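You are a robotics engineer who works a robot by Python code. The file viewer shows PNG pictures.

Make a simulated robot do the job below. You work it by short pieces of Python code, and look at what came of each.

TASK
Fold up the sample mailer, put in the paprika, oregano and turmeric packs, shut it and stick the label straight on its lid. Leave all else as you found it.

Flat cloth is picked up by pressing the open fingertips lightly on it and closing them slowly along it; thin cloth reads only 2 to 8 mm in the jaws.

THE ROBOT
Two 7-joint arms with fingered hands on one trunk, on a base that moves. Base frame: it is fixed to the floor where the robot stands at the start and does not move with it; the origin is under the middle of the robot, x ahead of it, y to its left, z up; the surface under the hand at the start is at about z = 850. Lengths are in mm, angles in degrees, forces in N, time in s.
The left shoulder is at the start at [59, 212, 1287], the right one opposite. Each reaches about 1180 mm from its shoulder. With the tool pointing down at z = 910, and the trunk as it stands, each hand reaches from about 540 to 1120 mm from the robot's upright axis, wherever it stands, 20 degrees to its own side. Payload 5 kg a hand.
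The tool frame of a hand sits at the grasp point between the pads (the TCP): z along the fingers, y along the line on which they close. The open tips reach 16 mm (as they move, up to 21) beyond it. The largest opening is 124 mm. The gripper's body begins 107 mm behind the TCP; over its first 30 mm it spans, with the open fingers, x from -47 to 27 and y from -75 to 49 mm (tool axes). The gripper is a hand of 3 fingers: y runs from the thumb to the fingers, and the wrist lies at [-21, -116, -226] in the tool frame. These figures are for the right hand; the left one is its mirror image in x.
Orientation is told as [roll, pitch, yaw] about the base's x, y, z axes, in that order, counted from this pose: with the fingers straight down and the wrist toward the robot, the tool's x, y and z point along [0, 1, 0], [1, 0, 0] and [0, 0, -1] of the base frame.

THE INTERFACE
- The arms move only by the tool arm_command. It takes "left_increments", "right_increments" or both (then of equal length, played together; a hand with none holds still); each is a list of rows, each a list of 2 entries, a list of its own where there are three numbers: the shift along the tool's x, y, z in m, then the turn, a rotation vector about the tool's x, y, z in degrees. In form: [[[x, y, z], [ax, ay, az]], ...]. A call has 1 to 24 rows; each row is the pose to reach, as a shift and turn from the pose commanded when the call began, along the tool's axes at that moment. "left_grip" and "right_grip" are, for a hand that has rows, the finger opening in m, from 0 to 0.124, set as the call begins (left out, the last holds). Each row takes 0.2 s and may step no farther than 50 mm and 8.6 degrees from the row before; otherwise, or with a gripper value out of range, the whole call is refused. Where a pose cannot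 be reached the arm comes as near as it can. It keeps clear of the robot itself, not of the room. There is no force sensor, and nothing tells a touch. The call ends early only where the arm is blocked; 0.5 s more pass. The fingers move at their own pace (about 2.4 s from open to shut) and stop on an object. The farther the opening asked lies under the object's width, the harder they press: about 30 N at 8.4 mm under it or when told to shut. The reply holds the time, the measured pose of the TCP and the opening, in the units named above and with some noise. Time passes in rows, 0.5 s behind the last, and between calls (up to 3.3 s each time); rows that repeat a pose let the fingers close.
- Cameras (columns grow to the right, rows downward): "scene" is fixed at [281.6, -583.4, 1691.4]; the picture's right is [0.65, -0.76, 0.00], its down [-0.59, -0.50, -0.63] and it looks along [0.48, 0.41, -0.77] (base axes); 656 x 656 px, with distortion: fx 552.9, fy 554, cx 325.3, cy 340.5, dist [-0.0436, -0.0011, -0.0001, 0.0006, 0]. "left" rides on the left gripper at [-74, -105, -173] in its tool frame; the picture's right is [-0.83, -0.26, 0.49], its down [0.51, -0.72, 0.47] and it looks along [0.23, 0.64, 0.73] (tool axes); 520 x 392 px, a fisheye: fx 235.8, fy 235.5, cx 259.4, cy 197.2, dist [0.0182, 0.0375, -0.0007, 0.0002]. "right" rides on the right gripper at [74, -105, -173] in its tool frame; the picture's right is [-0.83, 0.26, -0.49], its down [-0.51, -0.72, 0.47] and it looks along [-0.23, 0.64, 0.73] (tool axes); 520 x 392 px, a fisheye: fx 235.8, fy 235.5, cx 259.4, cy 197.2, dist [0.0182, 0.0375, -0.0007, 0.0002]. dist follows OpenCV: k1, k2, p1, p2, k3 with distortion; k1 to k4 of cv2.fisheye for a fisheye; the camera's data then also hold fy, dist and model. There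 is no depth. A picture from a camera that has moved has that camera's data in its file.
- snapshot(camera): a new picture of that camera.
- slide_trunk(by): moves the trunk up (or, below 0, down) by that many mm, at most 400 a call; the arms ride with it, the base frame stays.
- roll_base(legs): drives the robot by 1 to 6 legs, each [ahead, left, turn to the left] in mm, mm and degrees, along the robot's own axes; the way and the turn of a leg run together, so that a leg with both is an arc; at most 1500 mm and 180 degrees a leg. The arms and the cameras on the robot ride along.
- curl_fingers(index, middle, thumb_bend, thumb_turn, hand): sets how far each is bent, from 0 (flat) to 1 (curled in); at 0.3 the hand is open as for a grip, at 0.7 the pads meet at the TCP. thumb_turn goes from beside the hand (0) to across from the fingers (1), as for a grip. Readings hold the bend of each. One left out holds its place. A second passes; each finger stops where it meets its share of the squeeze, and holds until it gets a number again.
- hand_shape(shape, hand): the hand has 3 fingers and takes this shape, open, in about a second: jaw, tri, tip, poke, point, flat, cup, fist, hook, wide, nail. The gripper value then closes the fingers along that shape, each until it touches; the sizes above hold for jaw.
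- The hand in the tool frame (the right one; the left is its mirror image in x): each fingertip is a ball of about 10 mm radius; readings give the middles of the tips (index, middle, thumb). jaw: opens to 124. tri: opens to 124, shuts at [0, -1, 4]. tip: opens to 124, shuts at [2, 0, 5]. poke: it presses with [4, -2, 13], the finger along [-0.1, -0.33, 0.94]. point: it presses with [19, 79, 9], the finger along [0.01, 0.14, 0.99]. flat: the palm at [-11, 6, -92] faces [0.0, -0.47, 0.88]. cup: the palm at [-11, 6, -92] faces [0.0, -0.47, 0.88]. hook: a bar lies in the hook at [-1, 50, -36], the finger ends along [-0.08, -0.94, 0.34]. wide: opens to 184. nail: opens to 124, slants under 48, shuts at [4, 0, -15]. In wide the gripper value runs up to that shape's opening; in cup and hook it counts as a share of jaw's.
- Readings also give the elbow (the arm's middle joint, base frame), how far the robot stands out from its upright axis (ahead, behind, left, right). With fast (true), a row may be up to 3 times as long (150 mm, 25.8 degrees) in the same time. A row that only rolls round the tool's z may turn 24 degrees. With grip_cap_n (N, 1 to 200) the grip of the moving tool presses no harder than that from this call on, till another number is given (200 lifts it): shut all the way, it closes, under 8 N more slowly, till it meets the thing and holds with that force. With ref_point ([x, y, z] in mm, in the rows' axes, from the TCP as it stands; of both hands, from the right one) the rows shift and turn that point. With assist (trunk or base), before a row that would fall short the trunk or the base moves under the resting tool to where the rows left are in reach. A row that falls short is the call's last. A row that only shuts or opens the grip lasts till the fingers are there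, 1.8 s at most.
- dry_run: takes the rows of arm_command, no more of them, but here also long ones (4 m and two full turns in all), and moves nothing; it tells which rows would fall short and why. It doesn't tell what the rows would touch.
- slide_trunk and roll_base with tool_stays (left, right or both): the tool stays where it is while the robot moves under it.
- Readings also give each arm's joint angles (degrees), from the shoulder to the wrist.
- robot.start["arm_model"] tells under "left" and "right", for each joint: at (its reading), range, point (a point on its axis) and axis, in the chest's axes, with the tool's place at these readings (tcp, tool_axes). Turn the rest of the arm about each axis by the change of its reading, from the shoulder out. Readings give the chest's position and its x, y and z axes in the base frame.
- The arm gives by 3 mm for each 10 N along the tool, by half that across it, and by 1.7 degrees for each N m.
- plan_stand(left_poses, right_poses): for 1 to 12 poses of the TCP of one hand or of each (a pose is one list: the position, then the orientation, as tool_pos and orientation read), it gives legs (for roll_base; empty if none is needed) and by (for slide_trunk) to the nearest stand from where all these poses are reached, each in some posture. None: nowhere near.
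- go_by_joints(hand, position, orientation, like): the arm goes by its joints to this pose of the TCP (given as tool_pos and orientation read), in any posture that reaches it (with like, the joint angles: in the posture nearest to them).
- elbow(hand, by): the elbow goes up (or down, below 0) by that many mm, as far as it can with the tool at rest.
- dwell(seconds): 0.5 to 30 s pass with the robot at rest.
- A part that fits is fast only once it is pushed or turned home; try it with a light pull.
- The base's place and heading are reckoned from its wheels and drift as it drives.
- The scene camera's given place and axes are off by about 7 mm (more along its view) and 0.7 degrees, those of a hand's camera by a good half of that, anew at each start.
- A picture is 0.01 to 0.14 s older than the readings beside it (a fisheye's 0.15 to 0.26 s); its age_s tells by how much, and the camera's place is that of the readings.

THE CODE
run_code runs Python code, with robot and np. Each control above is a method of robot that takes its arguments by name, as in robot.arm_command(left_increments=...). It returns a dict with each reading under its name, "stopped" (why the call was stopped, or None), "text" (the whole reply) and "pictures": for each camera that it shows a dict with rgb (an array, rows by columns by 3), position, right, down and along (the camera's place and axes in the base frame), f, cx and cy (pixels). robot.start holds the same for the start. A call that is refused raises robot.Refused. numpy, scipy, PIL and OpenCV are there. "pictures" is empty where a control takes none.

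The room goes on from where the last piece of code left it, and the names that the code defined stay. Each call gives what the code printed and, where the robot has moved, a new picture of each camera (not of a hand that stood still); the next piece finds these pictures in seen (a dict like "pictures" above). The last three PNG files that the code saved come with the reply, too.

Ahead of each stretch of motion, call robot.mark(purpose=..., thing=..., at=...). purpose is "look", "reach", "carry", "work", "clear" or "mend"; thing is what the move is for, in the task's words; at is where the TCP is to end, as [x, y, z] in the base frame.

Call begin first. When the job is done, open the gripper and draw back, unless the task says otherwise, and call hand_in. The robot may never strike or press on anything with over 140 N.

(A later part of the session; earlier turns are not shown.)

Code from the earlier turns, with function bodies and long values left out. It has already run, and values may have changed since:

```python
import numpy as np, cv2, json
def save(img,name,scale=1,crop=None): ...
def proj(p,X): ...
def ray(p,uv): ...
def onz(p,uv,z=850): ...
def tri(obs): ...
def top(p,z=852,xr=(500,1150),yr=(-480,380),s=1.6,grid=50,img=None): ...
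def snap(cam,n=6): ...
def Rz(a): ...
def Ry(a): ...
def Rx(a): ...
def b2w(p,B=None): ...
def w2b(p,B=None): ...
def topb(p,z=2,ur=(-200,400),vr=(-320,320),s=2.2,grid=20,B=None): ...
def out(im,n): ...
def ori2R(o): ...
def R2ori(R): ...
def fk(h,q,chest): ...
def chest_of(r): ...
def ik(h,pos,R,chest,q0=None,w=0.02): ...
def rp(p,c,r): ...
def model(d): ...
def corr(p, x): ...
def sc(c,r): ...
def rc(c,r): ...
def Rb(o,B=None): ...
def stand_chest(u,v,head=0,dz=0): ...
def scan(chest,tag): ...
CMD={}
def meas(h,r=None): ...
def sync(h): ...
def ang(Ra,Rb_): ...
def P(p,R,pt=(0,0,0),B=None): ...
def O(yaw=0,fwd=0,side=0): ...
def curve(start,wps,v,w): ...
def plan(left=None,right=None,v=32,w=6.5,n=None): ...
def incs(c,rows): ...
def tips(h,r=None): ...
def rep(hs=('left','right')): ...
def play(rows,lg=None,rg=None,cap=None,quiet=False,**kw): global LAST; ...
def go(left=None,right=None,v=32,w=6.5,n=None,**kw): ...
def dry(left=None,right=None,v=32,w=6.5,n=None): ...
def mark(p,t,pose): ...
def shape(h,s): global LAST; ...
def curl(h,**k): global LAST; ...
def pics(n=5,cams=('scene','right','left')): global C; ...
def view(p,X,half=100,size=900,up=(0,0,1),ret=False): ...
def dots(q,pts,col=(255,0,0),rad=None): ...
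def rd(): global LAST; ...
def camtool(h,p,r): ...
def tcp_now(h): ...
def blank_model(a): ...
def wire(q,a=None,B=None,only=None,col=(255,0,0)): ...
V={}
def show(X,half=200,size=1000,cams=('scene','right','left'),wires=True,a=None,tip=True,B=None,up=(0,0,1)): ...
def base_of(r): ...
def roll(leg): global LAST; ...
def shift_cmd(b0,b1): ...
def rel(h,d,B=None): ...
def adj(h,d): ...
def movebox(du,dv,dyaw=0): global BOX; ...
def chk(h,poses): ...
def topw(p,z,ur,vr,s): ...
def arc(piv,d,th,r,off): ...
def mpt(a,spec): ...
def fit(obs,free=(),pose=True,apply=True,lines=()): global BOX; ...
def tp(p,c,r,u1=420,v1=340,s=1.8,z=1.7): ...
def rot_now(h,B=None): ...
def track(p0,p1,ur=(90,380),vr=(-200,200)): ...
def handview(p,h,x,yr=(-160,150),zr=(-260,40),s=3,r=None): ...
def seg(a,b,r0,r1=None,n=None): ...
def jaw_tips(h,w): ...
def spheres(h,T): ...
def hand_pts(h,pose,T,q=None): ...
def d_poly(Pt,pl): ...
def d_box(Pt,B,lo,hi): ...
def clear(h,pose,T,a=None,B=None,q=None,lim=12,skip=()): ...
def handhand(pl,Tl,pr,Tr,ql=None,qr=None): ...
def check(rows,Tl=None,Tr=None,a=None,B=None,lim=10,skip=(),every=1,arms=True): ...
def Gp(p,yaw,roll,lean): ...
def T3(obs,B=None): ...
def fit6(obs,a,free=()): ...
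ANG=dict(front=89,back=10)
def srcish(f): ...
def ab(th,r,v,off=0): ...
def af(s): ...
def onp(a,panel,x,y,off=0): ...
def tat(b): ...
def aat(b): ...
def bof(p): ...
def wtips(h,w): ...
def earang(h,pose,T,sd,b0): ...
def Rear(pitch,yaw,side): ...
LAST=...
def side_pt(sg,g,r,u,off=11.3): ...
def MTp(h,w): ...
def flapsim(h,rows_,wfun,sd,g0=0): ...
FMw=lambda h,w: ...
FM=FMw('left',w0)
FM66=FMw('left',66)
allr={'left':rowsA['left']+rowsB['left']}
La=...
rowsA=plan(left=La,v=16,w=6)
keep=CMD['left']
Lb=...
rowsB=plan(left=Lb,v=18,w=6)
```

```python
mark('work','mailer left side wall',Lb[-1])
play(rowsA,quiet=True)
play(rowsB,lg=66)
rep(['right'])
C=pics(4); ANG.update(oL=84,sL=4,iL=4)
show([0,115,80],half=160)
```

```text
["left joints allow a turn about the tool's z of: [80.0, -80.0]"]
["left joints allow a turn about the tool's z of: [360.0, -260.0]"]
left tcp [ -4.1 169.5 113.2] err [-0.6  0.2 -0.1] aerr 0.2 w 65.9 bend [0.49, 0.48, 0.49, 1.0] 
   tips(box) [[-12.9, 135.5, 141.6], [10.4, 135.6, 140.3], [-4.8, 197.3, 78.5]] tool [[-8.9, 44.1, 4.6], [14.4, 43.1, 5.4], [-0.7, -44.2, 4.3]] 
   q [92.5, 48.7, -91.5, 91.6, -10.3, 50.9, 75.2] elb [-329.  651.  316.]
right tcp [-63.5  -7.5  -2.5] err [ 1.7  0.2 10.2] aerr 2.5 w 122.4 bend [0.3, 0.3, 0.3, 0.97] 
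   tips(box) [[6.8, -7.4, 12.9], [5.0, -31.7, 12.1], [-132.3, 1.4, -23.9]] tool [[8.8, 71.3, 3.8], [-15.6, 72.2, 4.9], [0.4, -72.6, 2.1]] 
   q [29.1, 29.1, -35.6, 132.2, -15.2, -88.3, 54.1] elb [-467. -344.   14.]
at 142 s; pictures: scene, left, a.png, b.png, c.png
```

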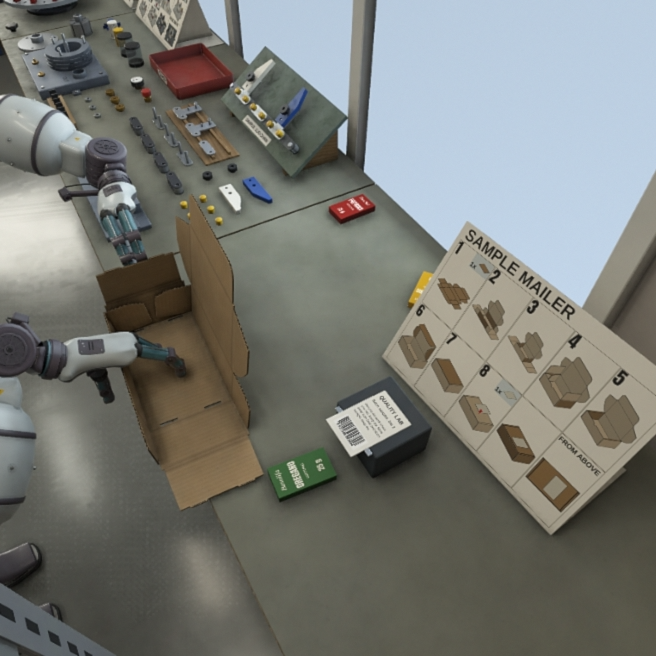

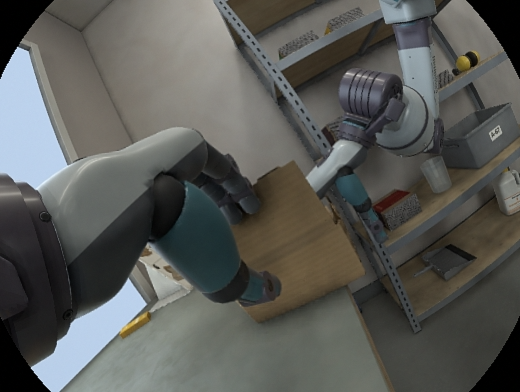

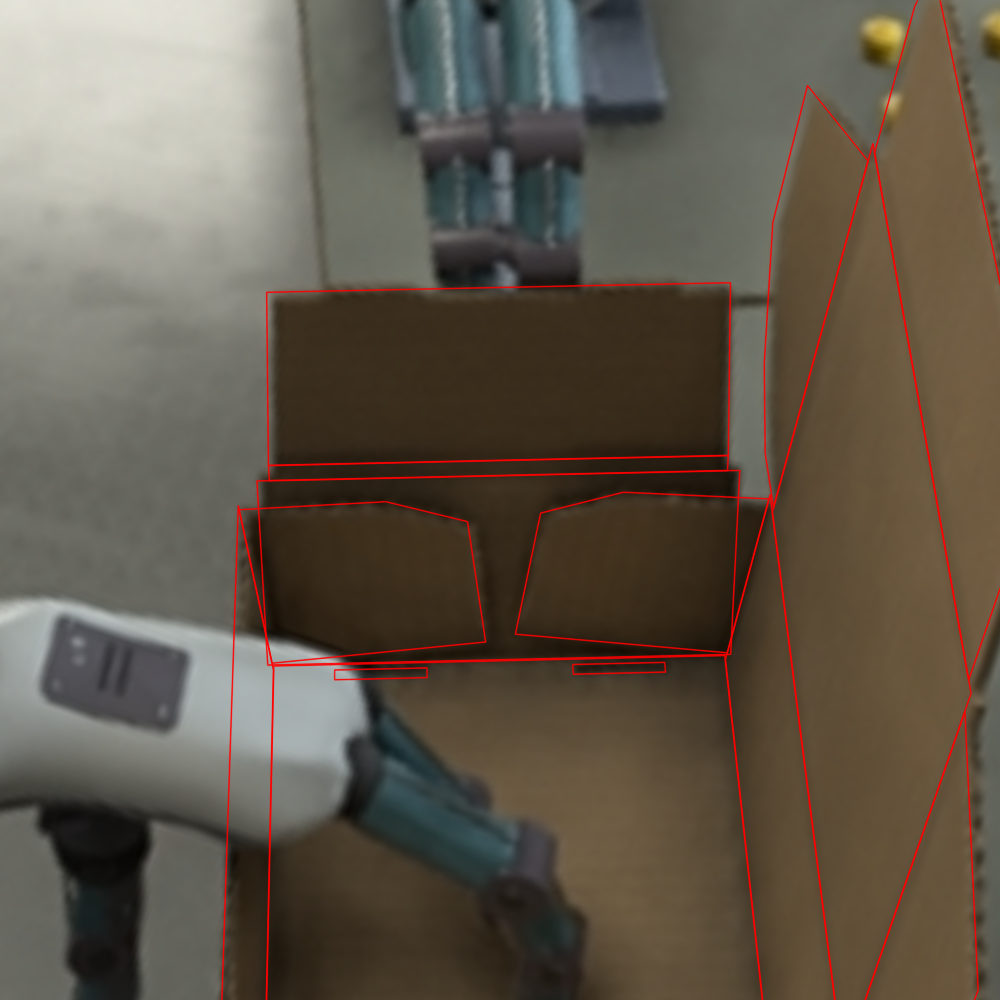

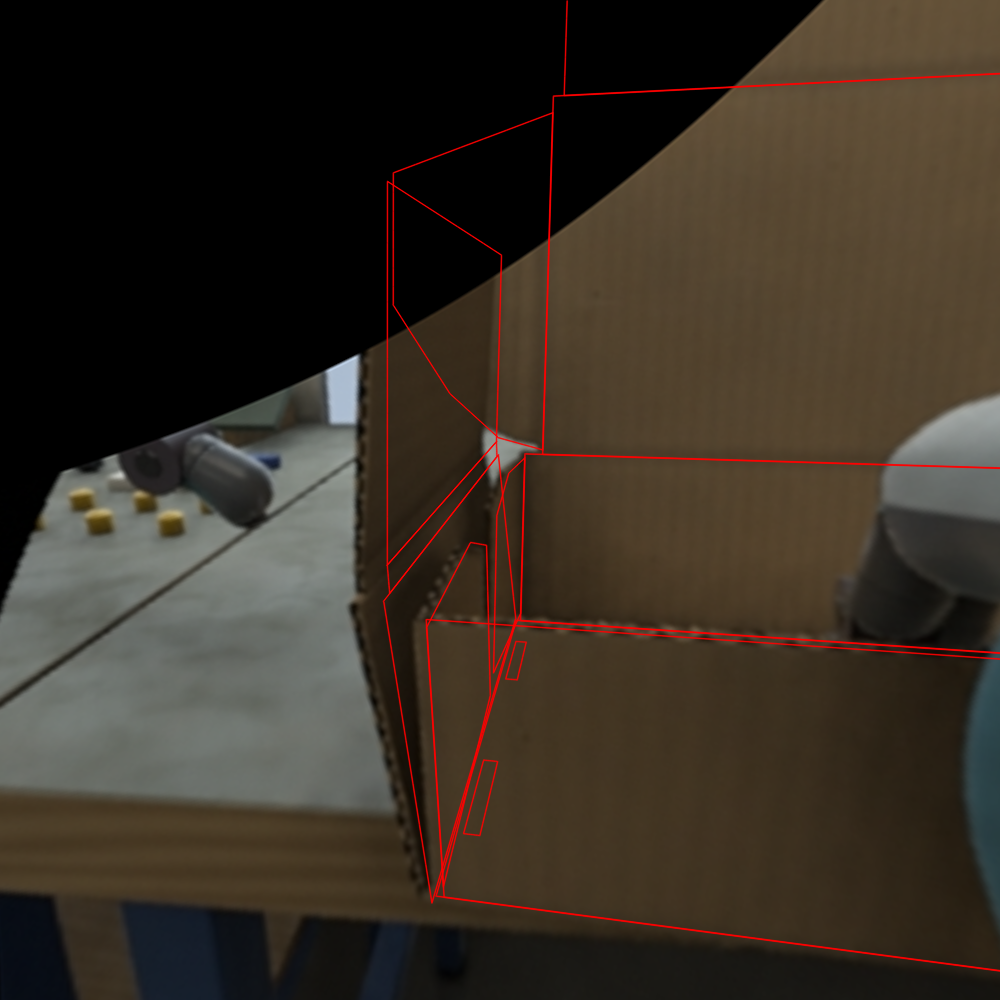

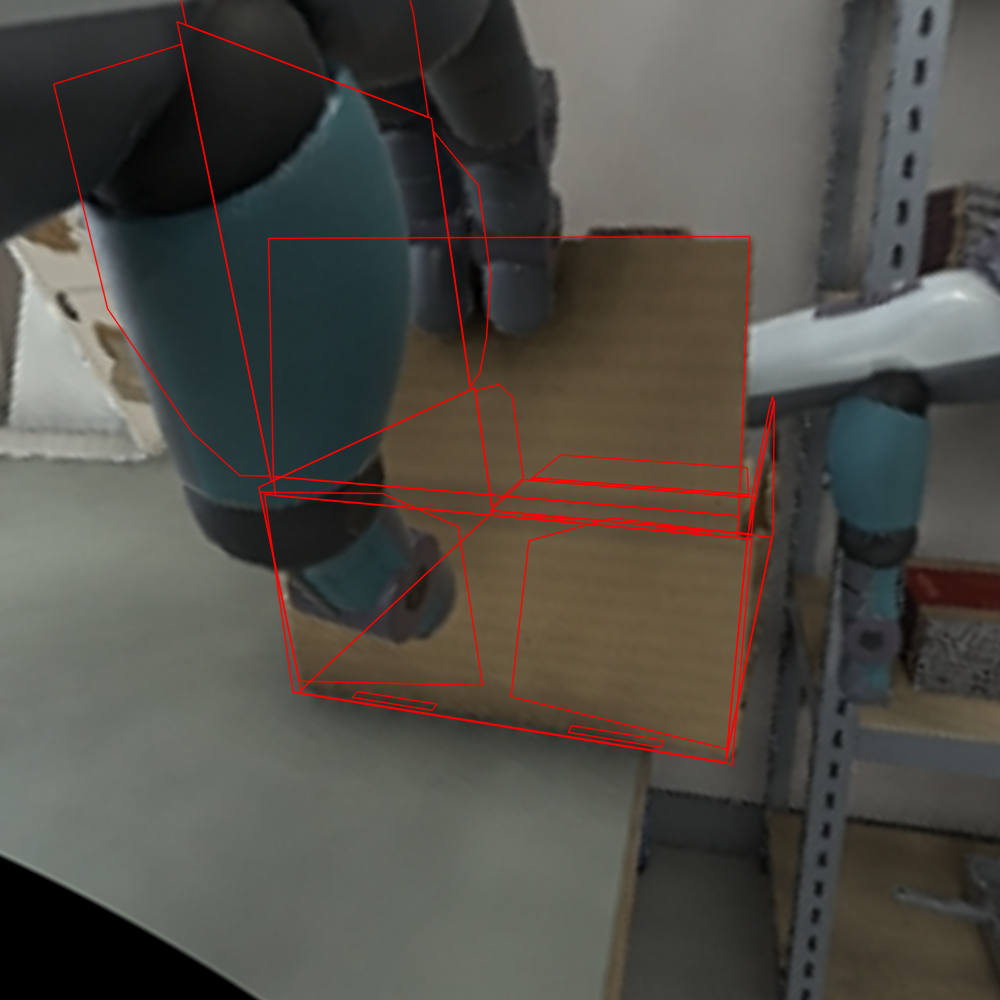

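```python
print(proj(V['right'],tips('left')[2]), proj(V['scene'],tips('left')[0]),proj(V['scene'],tips('left')[1]),proj(V['left'],tips('left')))
Vr=view(C['right'],b2w([-40,150,50]),90,1000); q=dict(Vr); q['rgb']=wire(Vr,ANG,None)
c=proj(Vr,tips('left')[2]); rad=Vr['f']*10/np.linalg.norm(tips('left')[2]-Vr['position'])
cv2.circle(q['rgb'],tuple(int(x) for x in c),int(rad),(0,255,0),1); out(q['rgb'],'b.png')
Vl=view(C['left'],b2w([0,135,90]),110,1000); im=wire(Vl,ANG,None)
for t in tips('left'):
    c=proj(Vl,t); cv2.circle(im,tuple(int(x) for x in c),int(Vl['f']*10/np.linalg.norm(t-Vl['position'])),(0,255,0),1)
out(im,'c.png')
```

```text
[252.44281042 497.64393622] [455.95408702 312.34133326] [530.58016452 313.59003232] [[522.67260191 307.42336051]
 [442.83767558 310.48919555]
 [414.77035521 602.52162059]]
at 142 s; pictures: b.png, c.png
```

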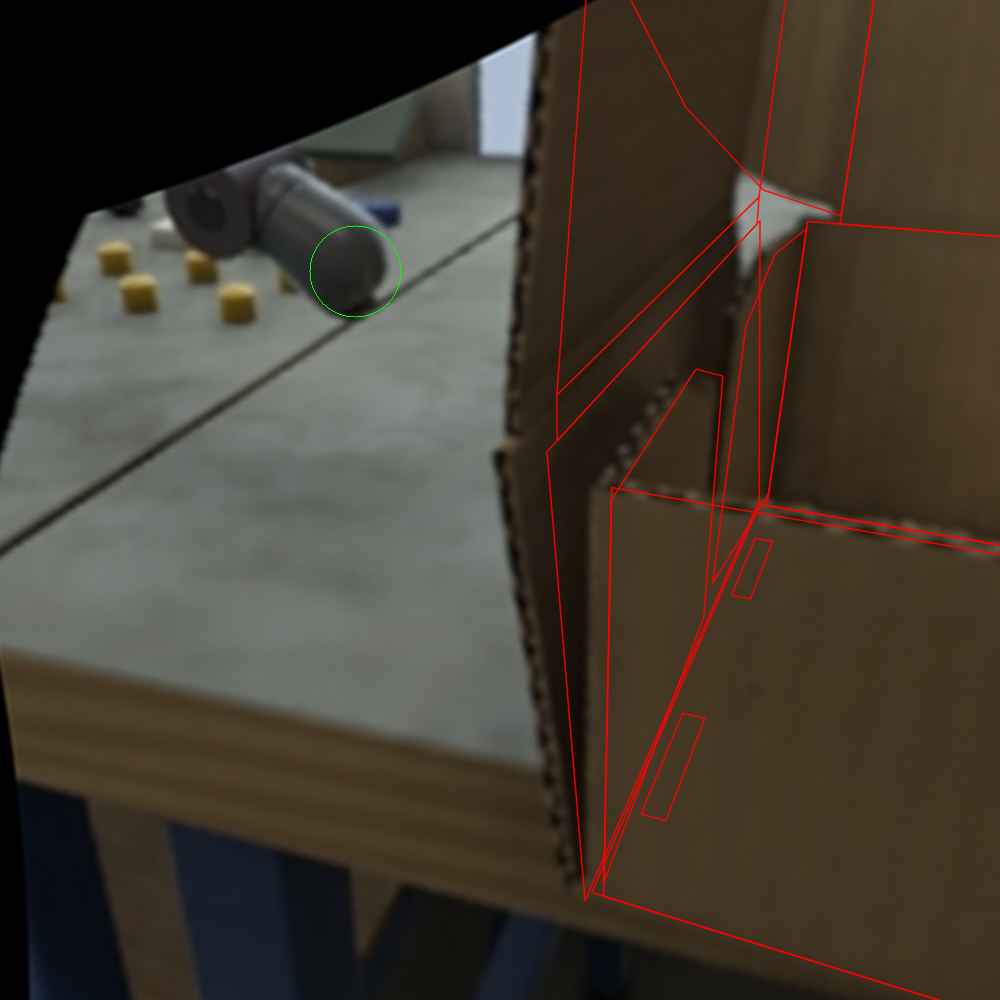

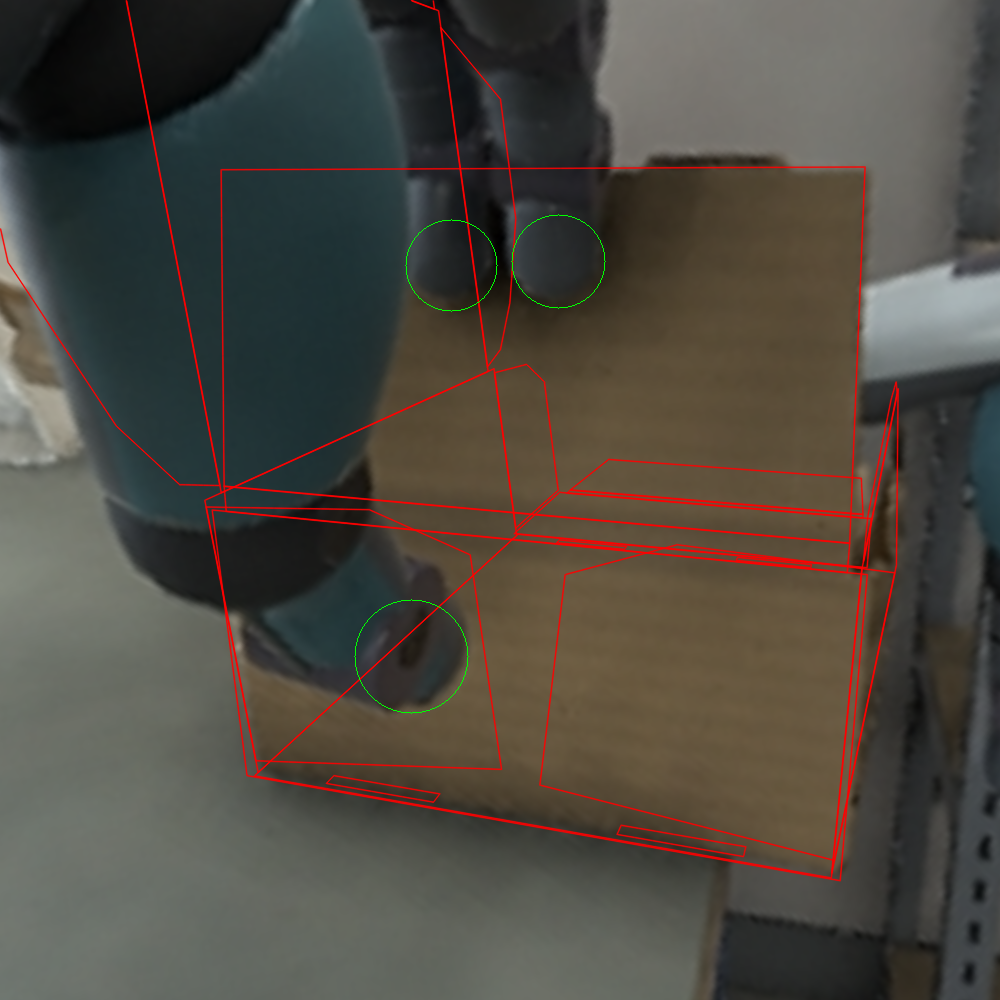

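```python
FM52=FMw('left',52); T52=jaw_tips('left',52)
Lc=[P([0,v_,h_],O(-90,L),FM52) for v_,h_,L in [(119,139,46),(100,134,43),(79,118,35),(66.5,95,25),(66.5,73,24)]]
for p,al in zip(Lc,(10,32,60,90,114)):
    a=dict(ANG); a.update(oL=90,sL=al/2,iL=al/2)
    print(al,w2b(p[0]+T52@p[1].T).round().tolist(),clear('left',p,T52,a,lim=10)[:5],clear('right',meas('right'),LAST['right_fingertips'],a,lim=15,skip=('base','table','front')),handhand(p,T52,meas('right'),LAST['right_fingertips']))
rows=plan(left=Lc,v=11,w=5); check(rows,Tl=T52,a=False,every=3)
```

```text
10 [[-12.0, 119.0, 139.0], [12.0, 119.0, 139.0], [-4.0, 170.0, 88.0]] [(-2, 'index_tip', 'iL'), (-2, 'middle_tip', 'iL'), (0, 'index', 'iL'), (0, 'middle', 'iL')] [] (102, 'index_tip', 'palm')
32 [[-12.0, 100.0, 134.0], [12.0, 100.0, 134.0], [-3.0, 153.0, 86.0]] [(-1, 'index_tip', 'iL'), (-1, 'middle_tip', 'iL'), (5, 'index', 'iL'), (5, 'middle', 'iL')] [] (84, 'index_tip', 'palm')
60 [[-12.0, 79.0, 118.0], [12.0, 79.0, 118.0], [-3.0, 139.0, 78.0]] [(-1, 'index_tip', 'iL'), (-1, 'middle_tip', 'iL'), (7, 'index', 'iL'), (7, 'middle', 'iL'), (8, 'thumb_tip', 'oL')] [] (62, 'index_tip', 'palm')
90 [[-12.0, 66.0, 95.0], [12.0, 66.0, 95.0], [-4.0, 132.0, 65.0]] [(0, 'index_tip', 'iL'), (0, 'middle_tip', 'iL'), (1, 'thumb_tip', 'oL'), (5, 'thumb', 'oL'), (5, 'thumb_tip', 'fL')] [] (46, 'index', 'palm')
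114 [[-12.0, 66.0, 73.0], [12.0, 66.0, 73.0], [-4.0, 133.0, 45.0]] [(-1, 'index_tip', 'iL'), (-1, 'middle_tip', 'iL'), (2, 'thumb_tip', 'oL'), (4, 'thumb_tip', 'fL'), (6, 'thumb', 'oL')] [] (41, 'index', 'index')
10 rows checked; q end {'left': [108.0, 39.0, -110.0, 96.0, -26.0, 34.0, 92.0]}
at 142 s; pictures: none, as the robot has not moved
```

```python
mark('work','mailer left inner panel',Lc[-1])
play(rows,lg=52)
rep(['right'])
C=pics(4); ANG.update(oL=90,sL=57,iL=57)
show([0,100,55],half=130)
```

```text
["left joints allow a turn about the tool's z of: [360.0, -240.0]"]
left tcp [ -4.5 100.2  65.6] err [-1.  -1.2  2.7] aerr 0.3 w 52.7 bend [0.52, 0.53, 0.52, 1.0] 
   tips(box) [[-13.4, 65.6, 75.9], [10.3, 65.1, 75.5], [-4.2, 132.1, 48.3]] tool [[-9.0, 35.8, 4.8], [14.7, 36.1, 5.4], [0.4, -36.2, 2.7]] 
   q [107.5, 39.6, -109.3, 96.2, -26.0, 34.5, 92.7] elb [-262.  601.  390.]
right tcp [-63.7  -7.7  -2.4] err [ 1.5  0.  10.3] aerr 2.6 w 122.4 bend [0.3, 0.3, 0.3, 0.97] 
   tips(box) [[6.5, -7.6, 13.1], [4.2, -31.5, 12.0], [-132.5, 1.2, -23.9]] tool [[8.8, 71.3, 3.8], [-15.2, 71.6, 5.1], [0.4, -72.6, 2.1]] 
   q [29.1, 29.0, -35.6, 132.2, -15.3, -88.3, 54.2] elb [-467. -344.   17.]
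at 145 s; pictures: scene, left, a.png, b.png, c.png
```

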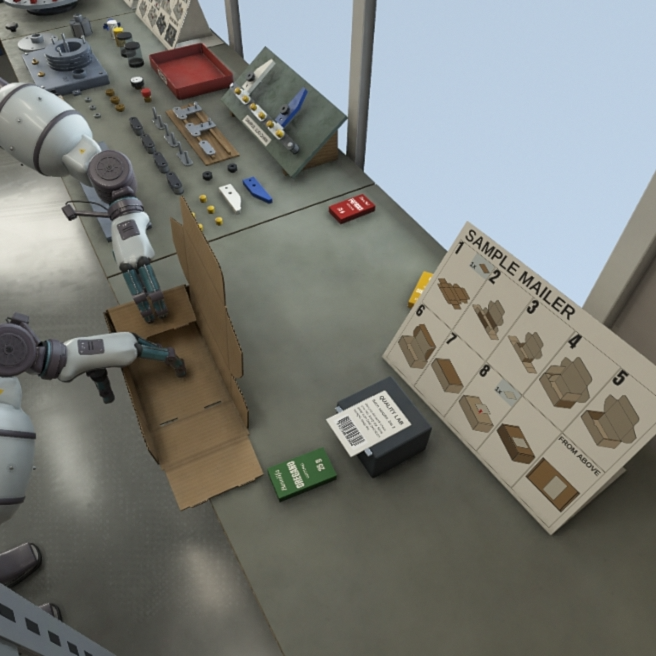

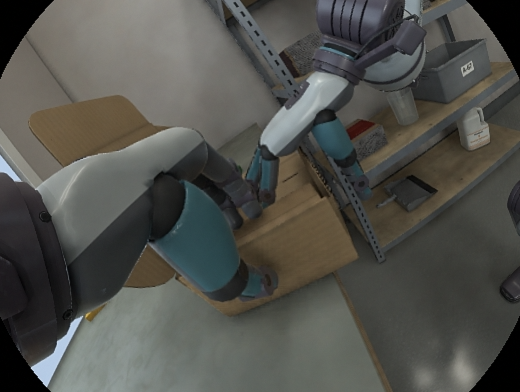

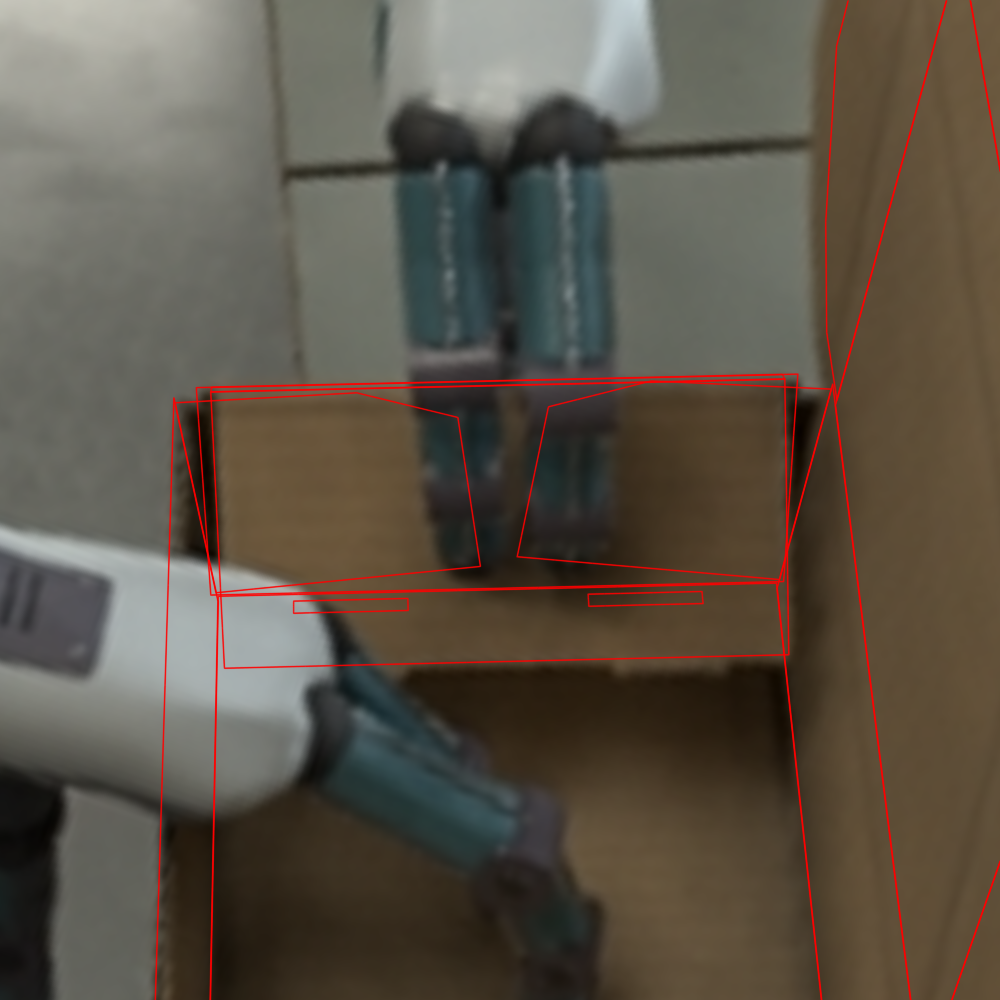

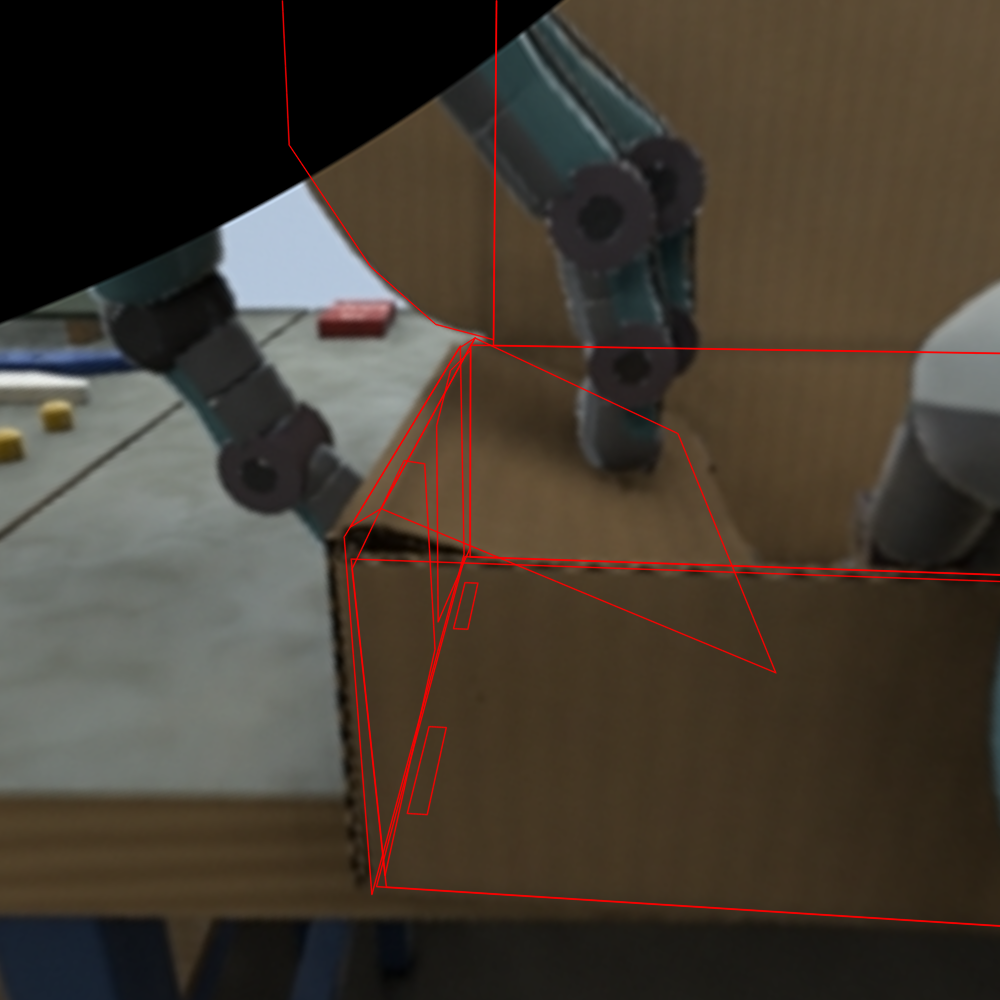

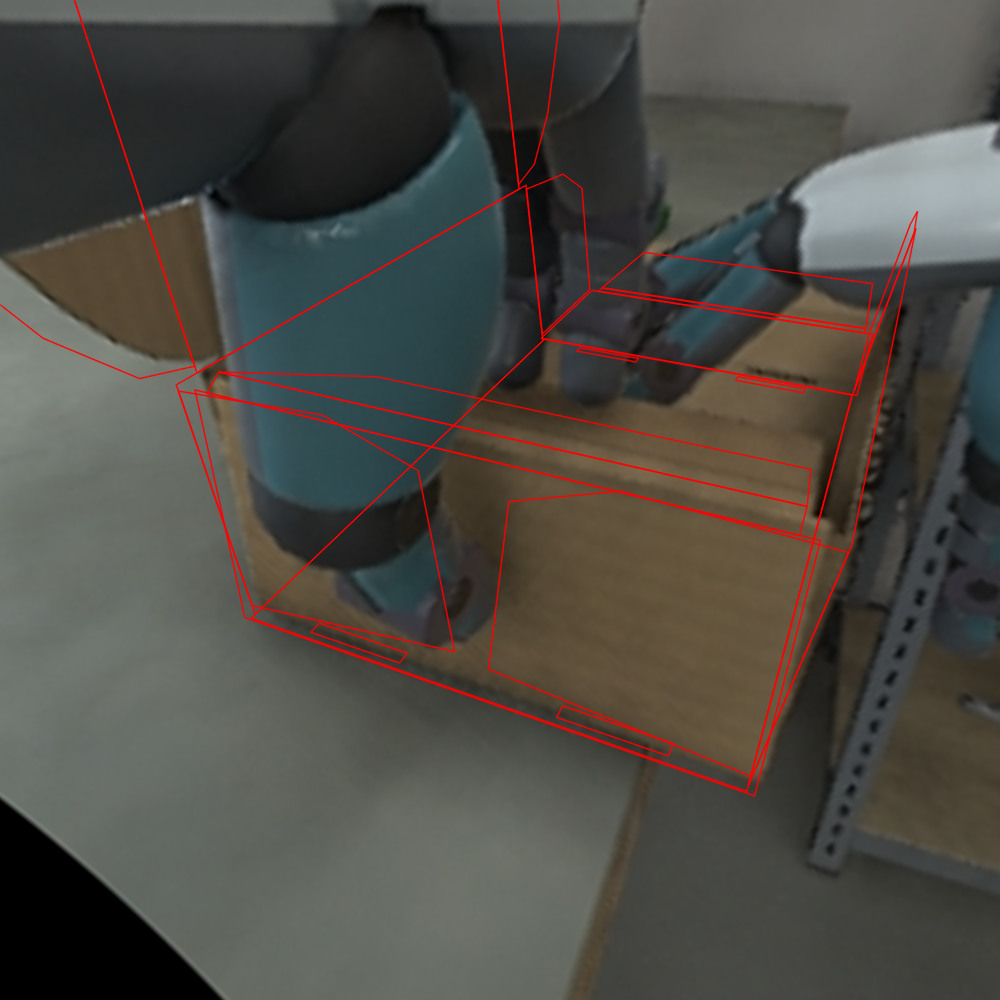

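```python
pe=P([-3.5,116.5,38],O(-90,3))
rows=plan(left=[pe],n=4); rows['left']+=[pe]*4
mark('work','mailer left inner panel',pe)
play(rows,lg=0,cap=20)
rep(['right'])
C=pics(4); ANG.update(oL=90,sL=90,iL=90,back=86,front=86)
show([0,105,40],half=120)
```

```text
["left joints allow a turn about the tool's z of: [330.0, -20.0]"]
left tcp [ -3.9 116.6  39.7] err [-0.4  0.1  1.7] aerr 0.4 w 27.4 bend [0.53, 0.53, 0.7, 1.0] 
   tips(box) [[-12.6, 81.2, 36.4], [11.0, 80.4, 36.1], [-3.5, 129.9, 34.5]] tool [[-8.9, 35.2, 5.2], [14.7, 36.1, 5.4], [0.5, -13.5, 4.5]] 
   q [124.1, 28.9, -128.9, 97.8, -36.7, 28.8, 111.3] elb [-213.  533.  499.]
right tcp [-63.4  -8.   -2.4] err [ 1.8 -0.3 10.3] aerr 2.5 w 122.4 bend [0.3, 0.3, 0.3, 0.97] 
   tips(box) [[6.9, -7.9, 13.0], [4.6, -31.8, 11.8], [-132.2, 0.9, -23.8]] tool [[8.8, 71.3, 3.8], [-15.2, 71.6, 5.1], [0.4, -72.6, 2.1]] 
   q [29.1, 29.1, -35.6, 132.2, -15.2, -88.3, 54.1] elb [-470. -346.   15.]
at 147 s; pictures: scene, left, a.png, b.png, c.png
```

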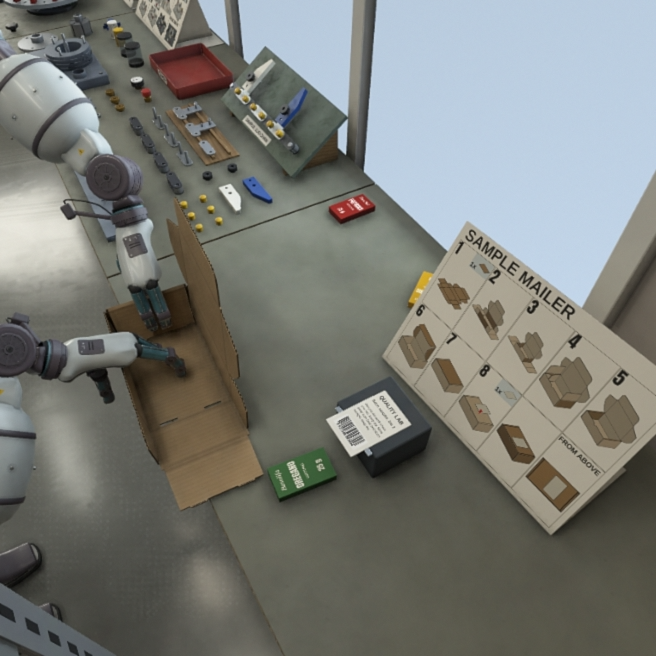

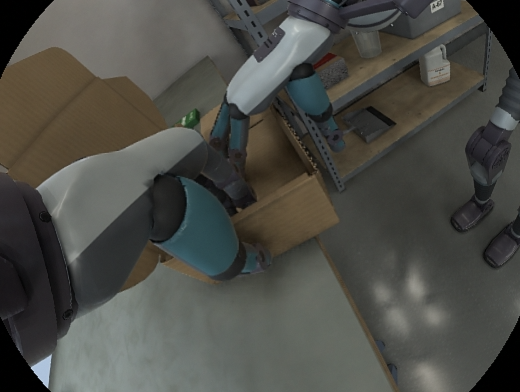

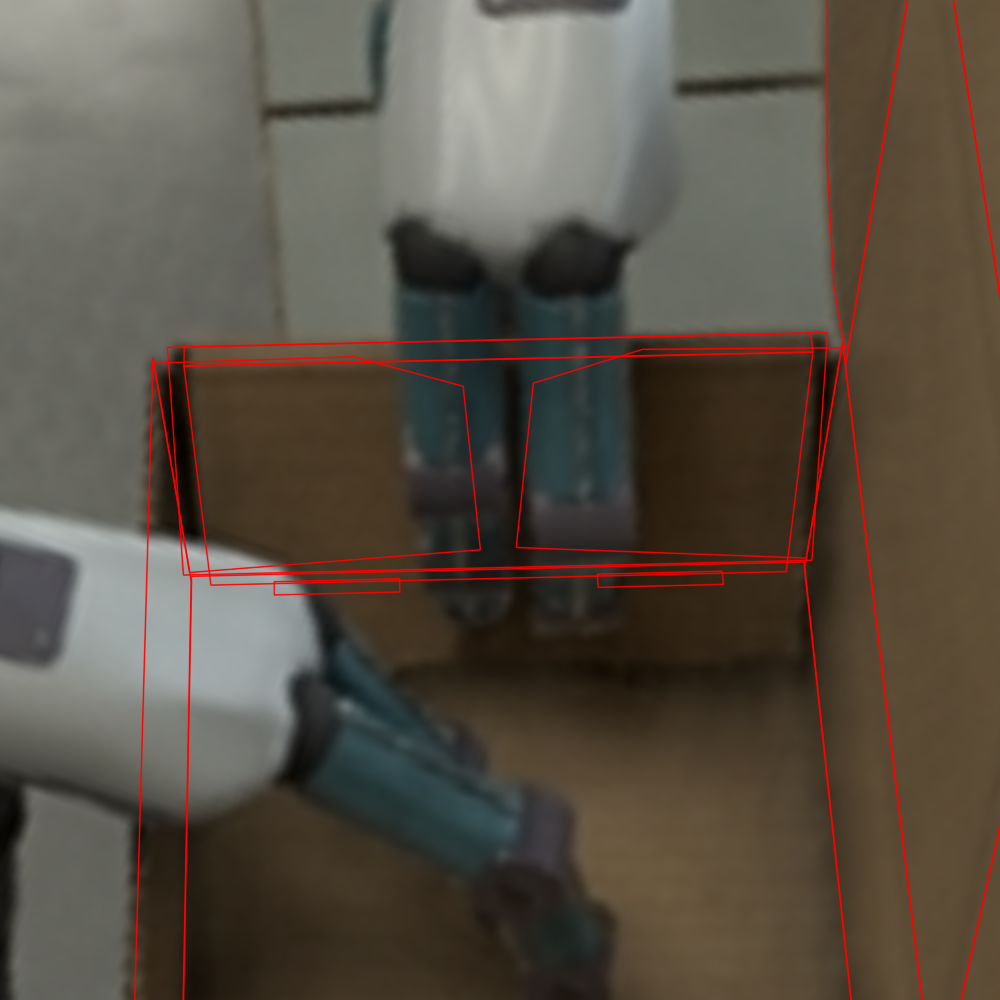

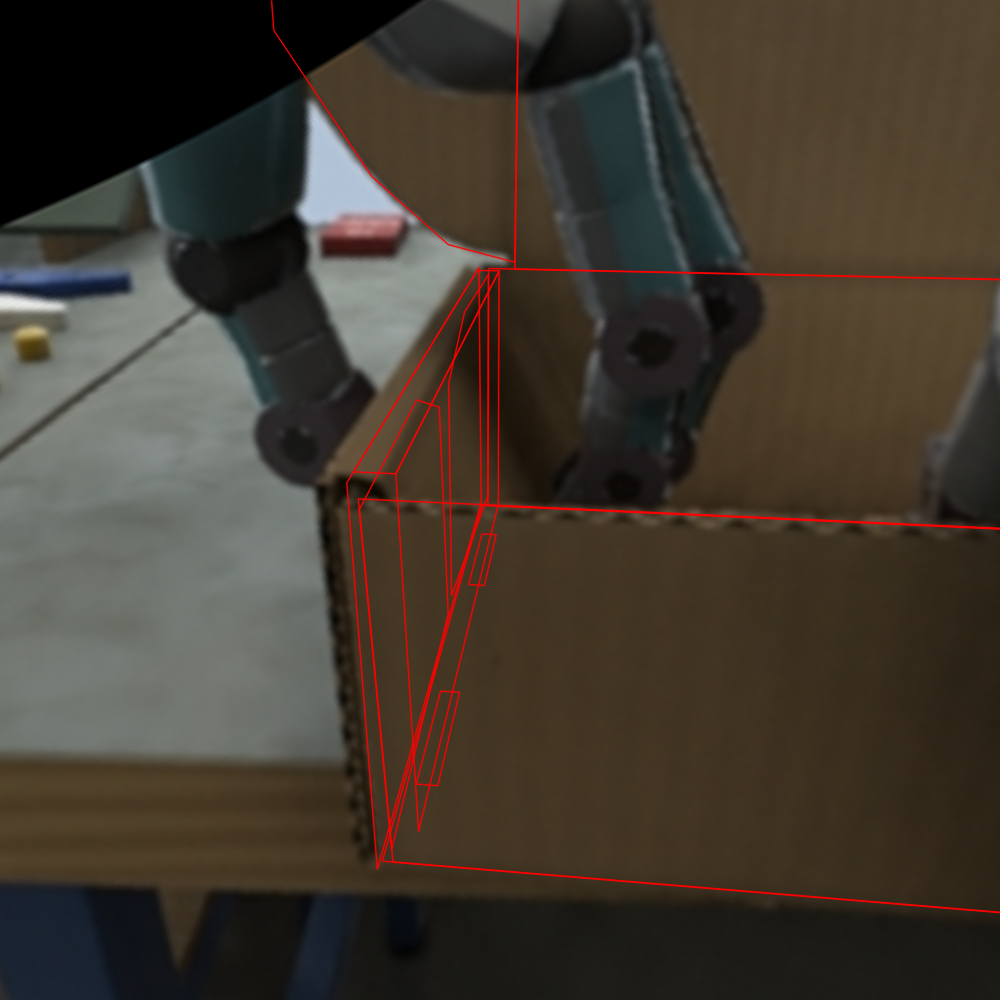

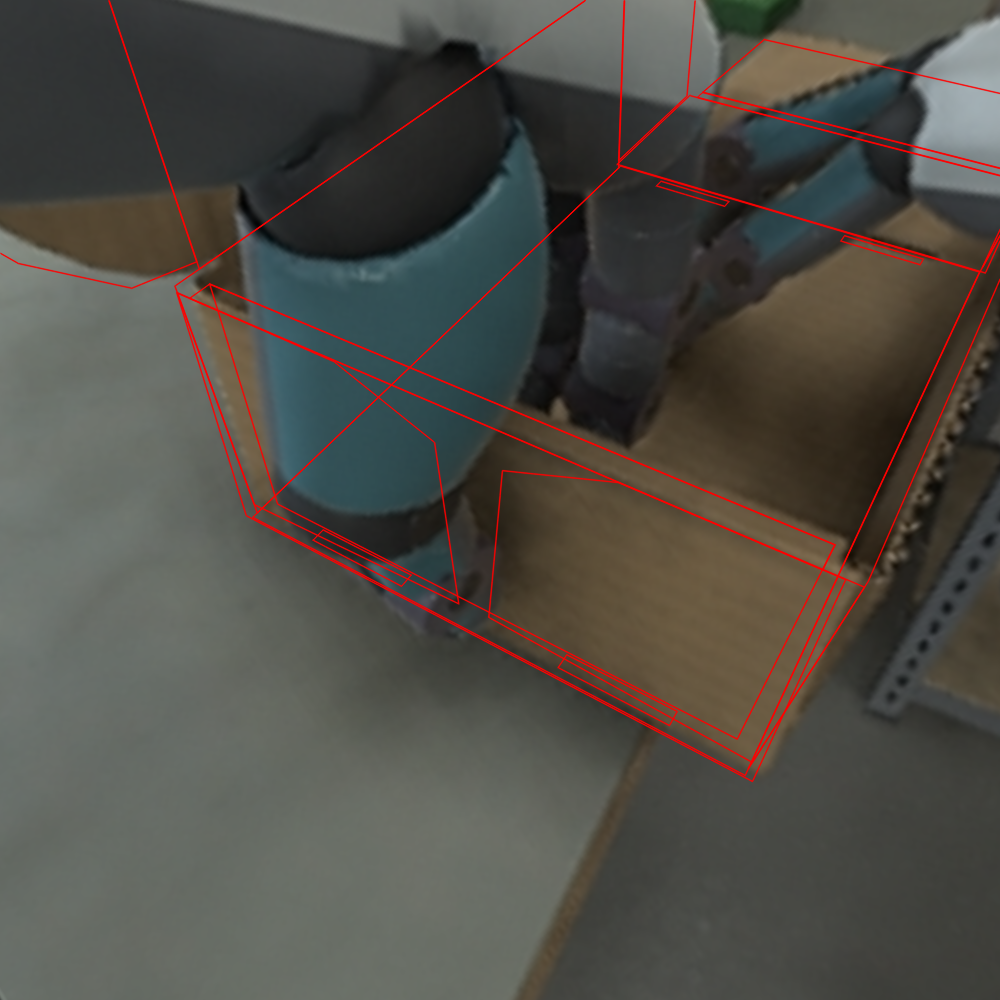

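```python
pe=P([-3.5,113,37],O(-90,3))
rows={'left':[pe]*7}
play(rows,lg=0,cap=20)
rep(['right'])
C=pics(4)
show([0,105,40],half=120)
```

```text
["left joints allow a turn about the tool's z of: [330.0, -20.0]"]
left tcp [ -3.5 116.7  36.7] err [-0.   3.7 -0.3] aerr 0.6 w 25.7 bend [0.59, 0.58, 0.68, 1.0] 
   tips(box) [[-11.7, 88.6, 33.7], [12.1, 87.7, 34.7], [-4.2, 126.1, 33.7]] tool [[-8.5, 27.8, 4.4], [15.3, 29.0, 3.4], [-0.6, -9.5, 2.5]] 
   q [124.1, 28.6, -129.2, 97.8, -36.9, 28.6, 111.6] elb [-211.  531.  500.]
right tcp [-62.9  -8.2  -3.1] err [ 2.3 -0.4  9.6] aerr 2.7 w 122.4 bend [0.3, 0.3, 0.3, 0.97] 
   tips(box) [[7.4, -8.4, 12.4], [5.0, -32.7, 11.2], [-131.6, 1.1, -24.6]] tool [[8.8, 71.3, 3.8], [-15.6, 71.7, 5.3], [0.4, -72.6, 2.1]] 
   q [29.1, 29.0, -35.5, 132.2, -15.4, -88.5, 54.2] elb [-471. -345.   14.]
at 148 s; pictures: scene, a.png, b.png, c.png
```

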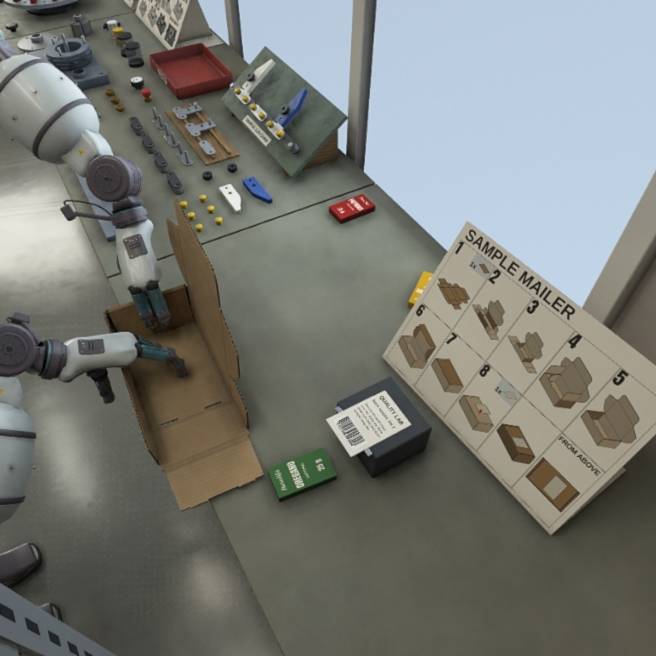

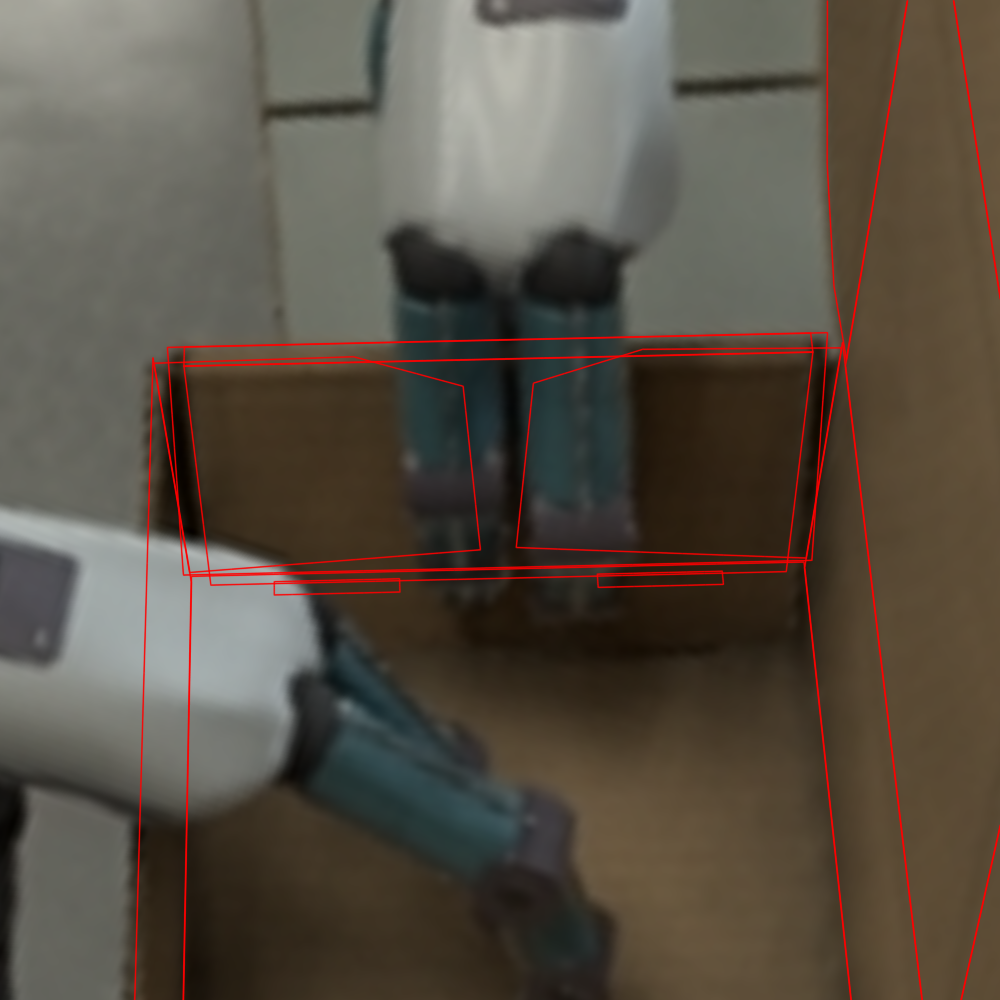

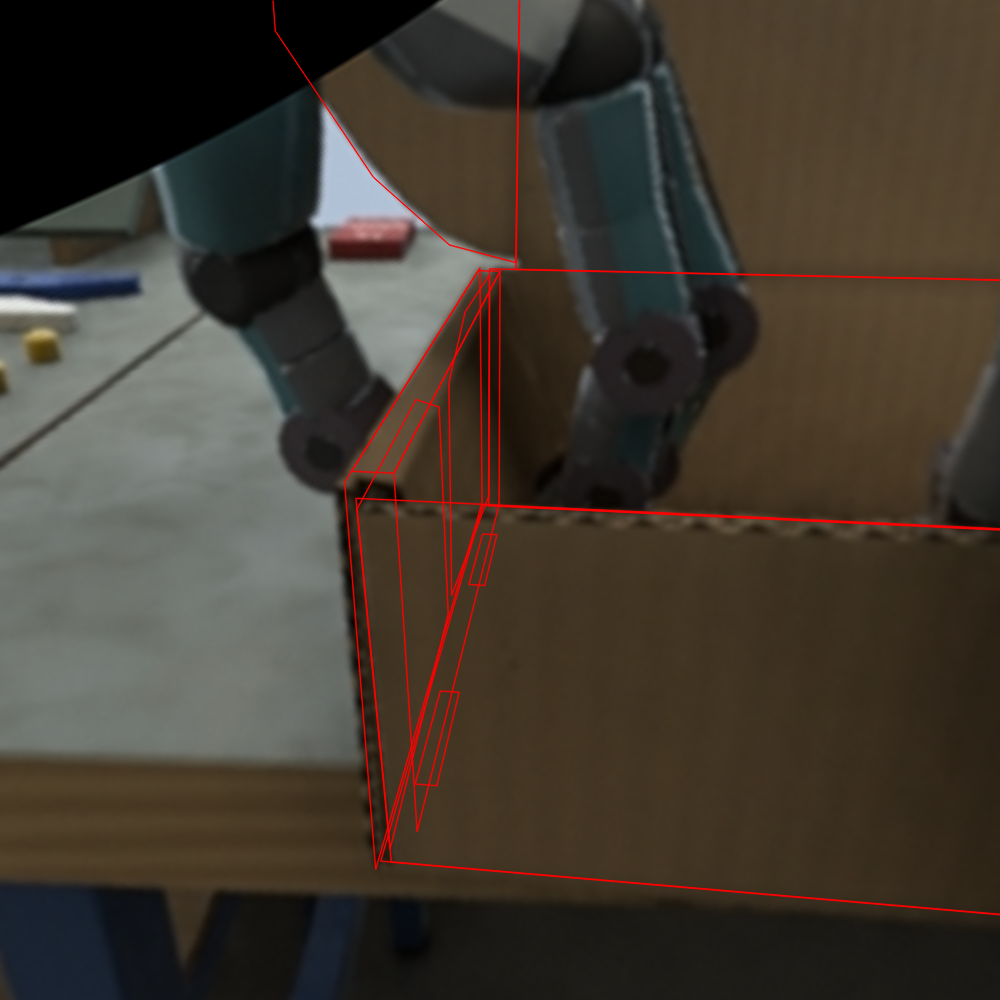

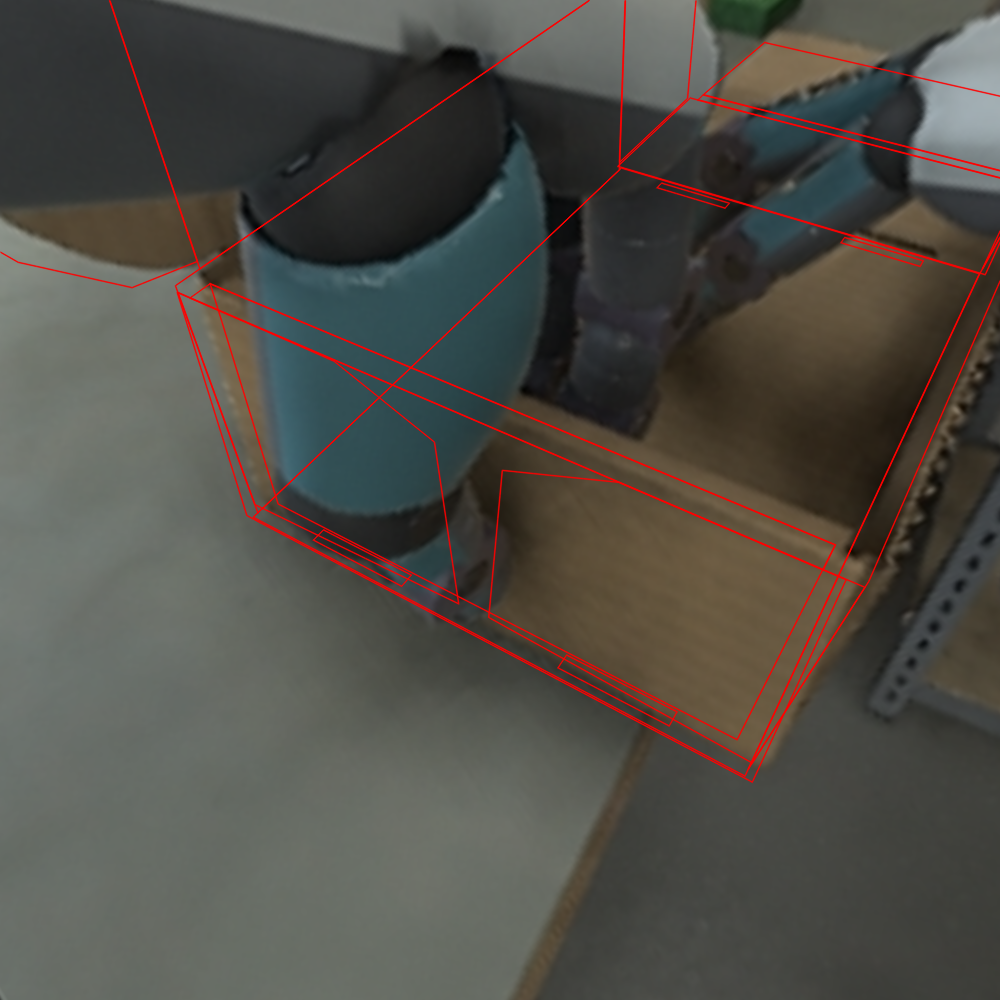

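```python
pe=P([-3.5,114.5,36],O(-90,3))
rows={'left':[pe]*8}
play(rows,lg=0,cap=200)
C=pics(4)
show([0,105,40],half=120,cams=('scene','right'))
```

```text
["left joints allow a turn about the tool's z of: [330.0, -20.0]"]
left tcp [ -2.  117.   36.6] err [1.5 2.5 0.6] aerr 0.6 w 24.3 bend [0.6, 0.59, 0.68, 1.0] 
   tips(box) [[-10.5, 90.8, 33.6], [15.1, 89.2, 34.5], [-2.4, 126.0, 34.1]] tool [[-8.7, 25.9, 4.4], [16.8, 27.8, 3.6], [-0.3, -9.1, 2.0]] 
   q [123.9, 28.9, -129.0, 97.7, -36.8, 28.7, 111.3] elb [-211.  534.  501.]
at 150 s; pictures: scene, a.png, b.png
```

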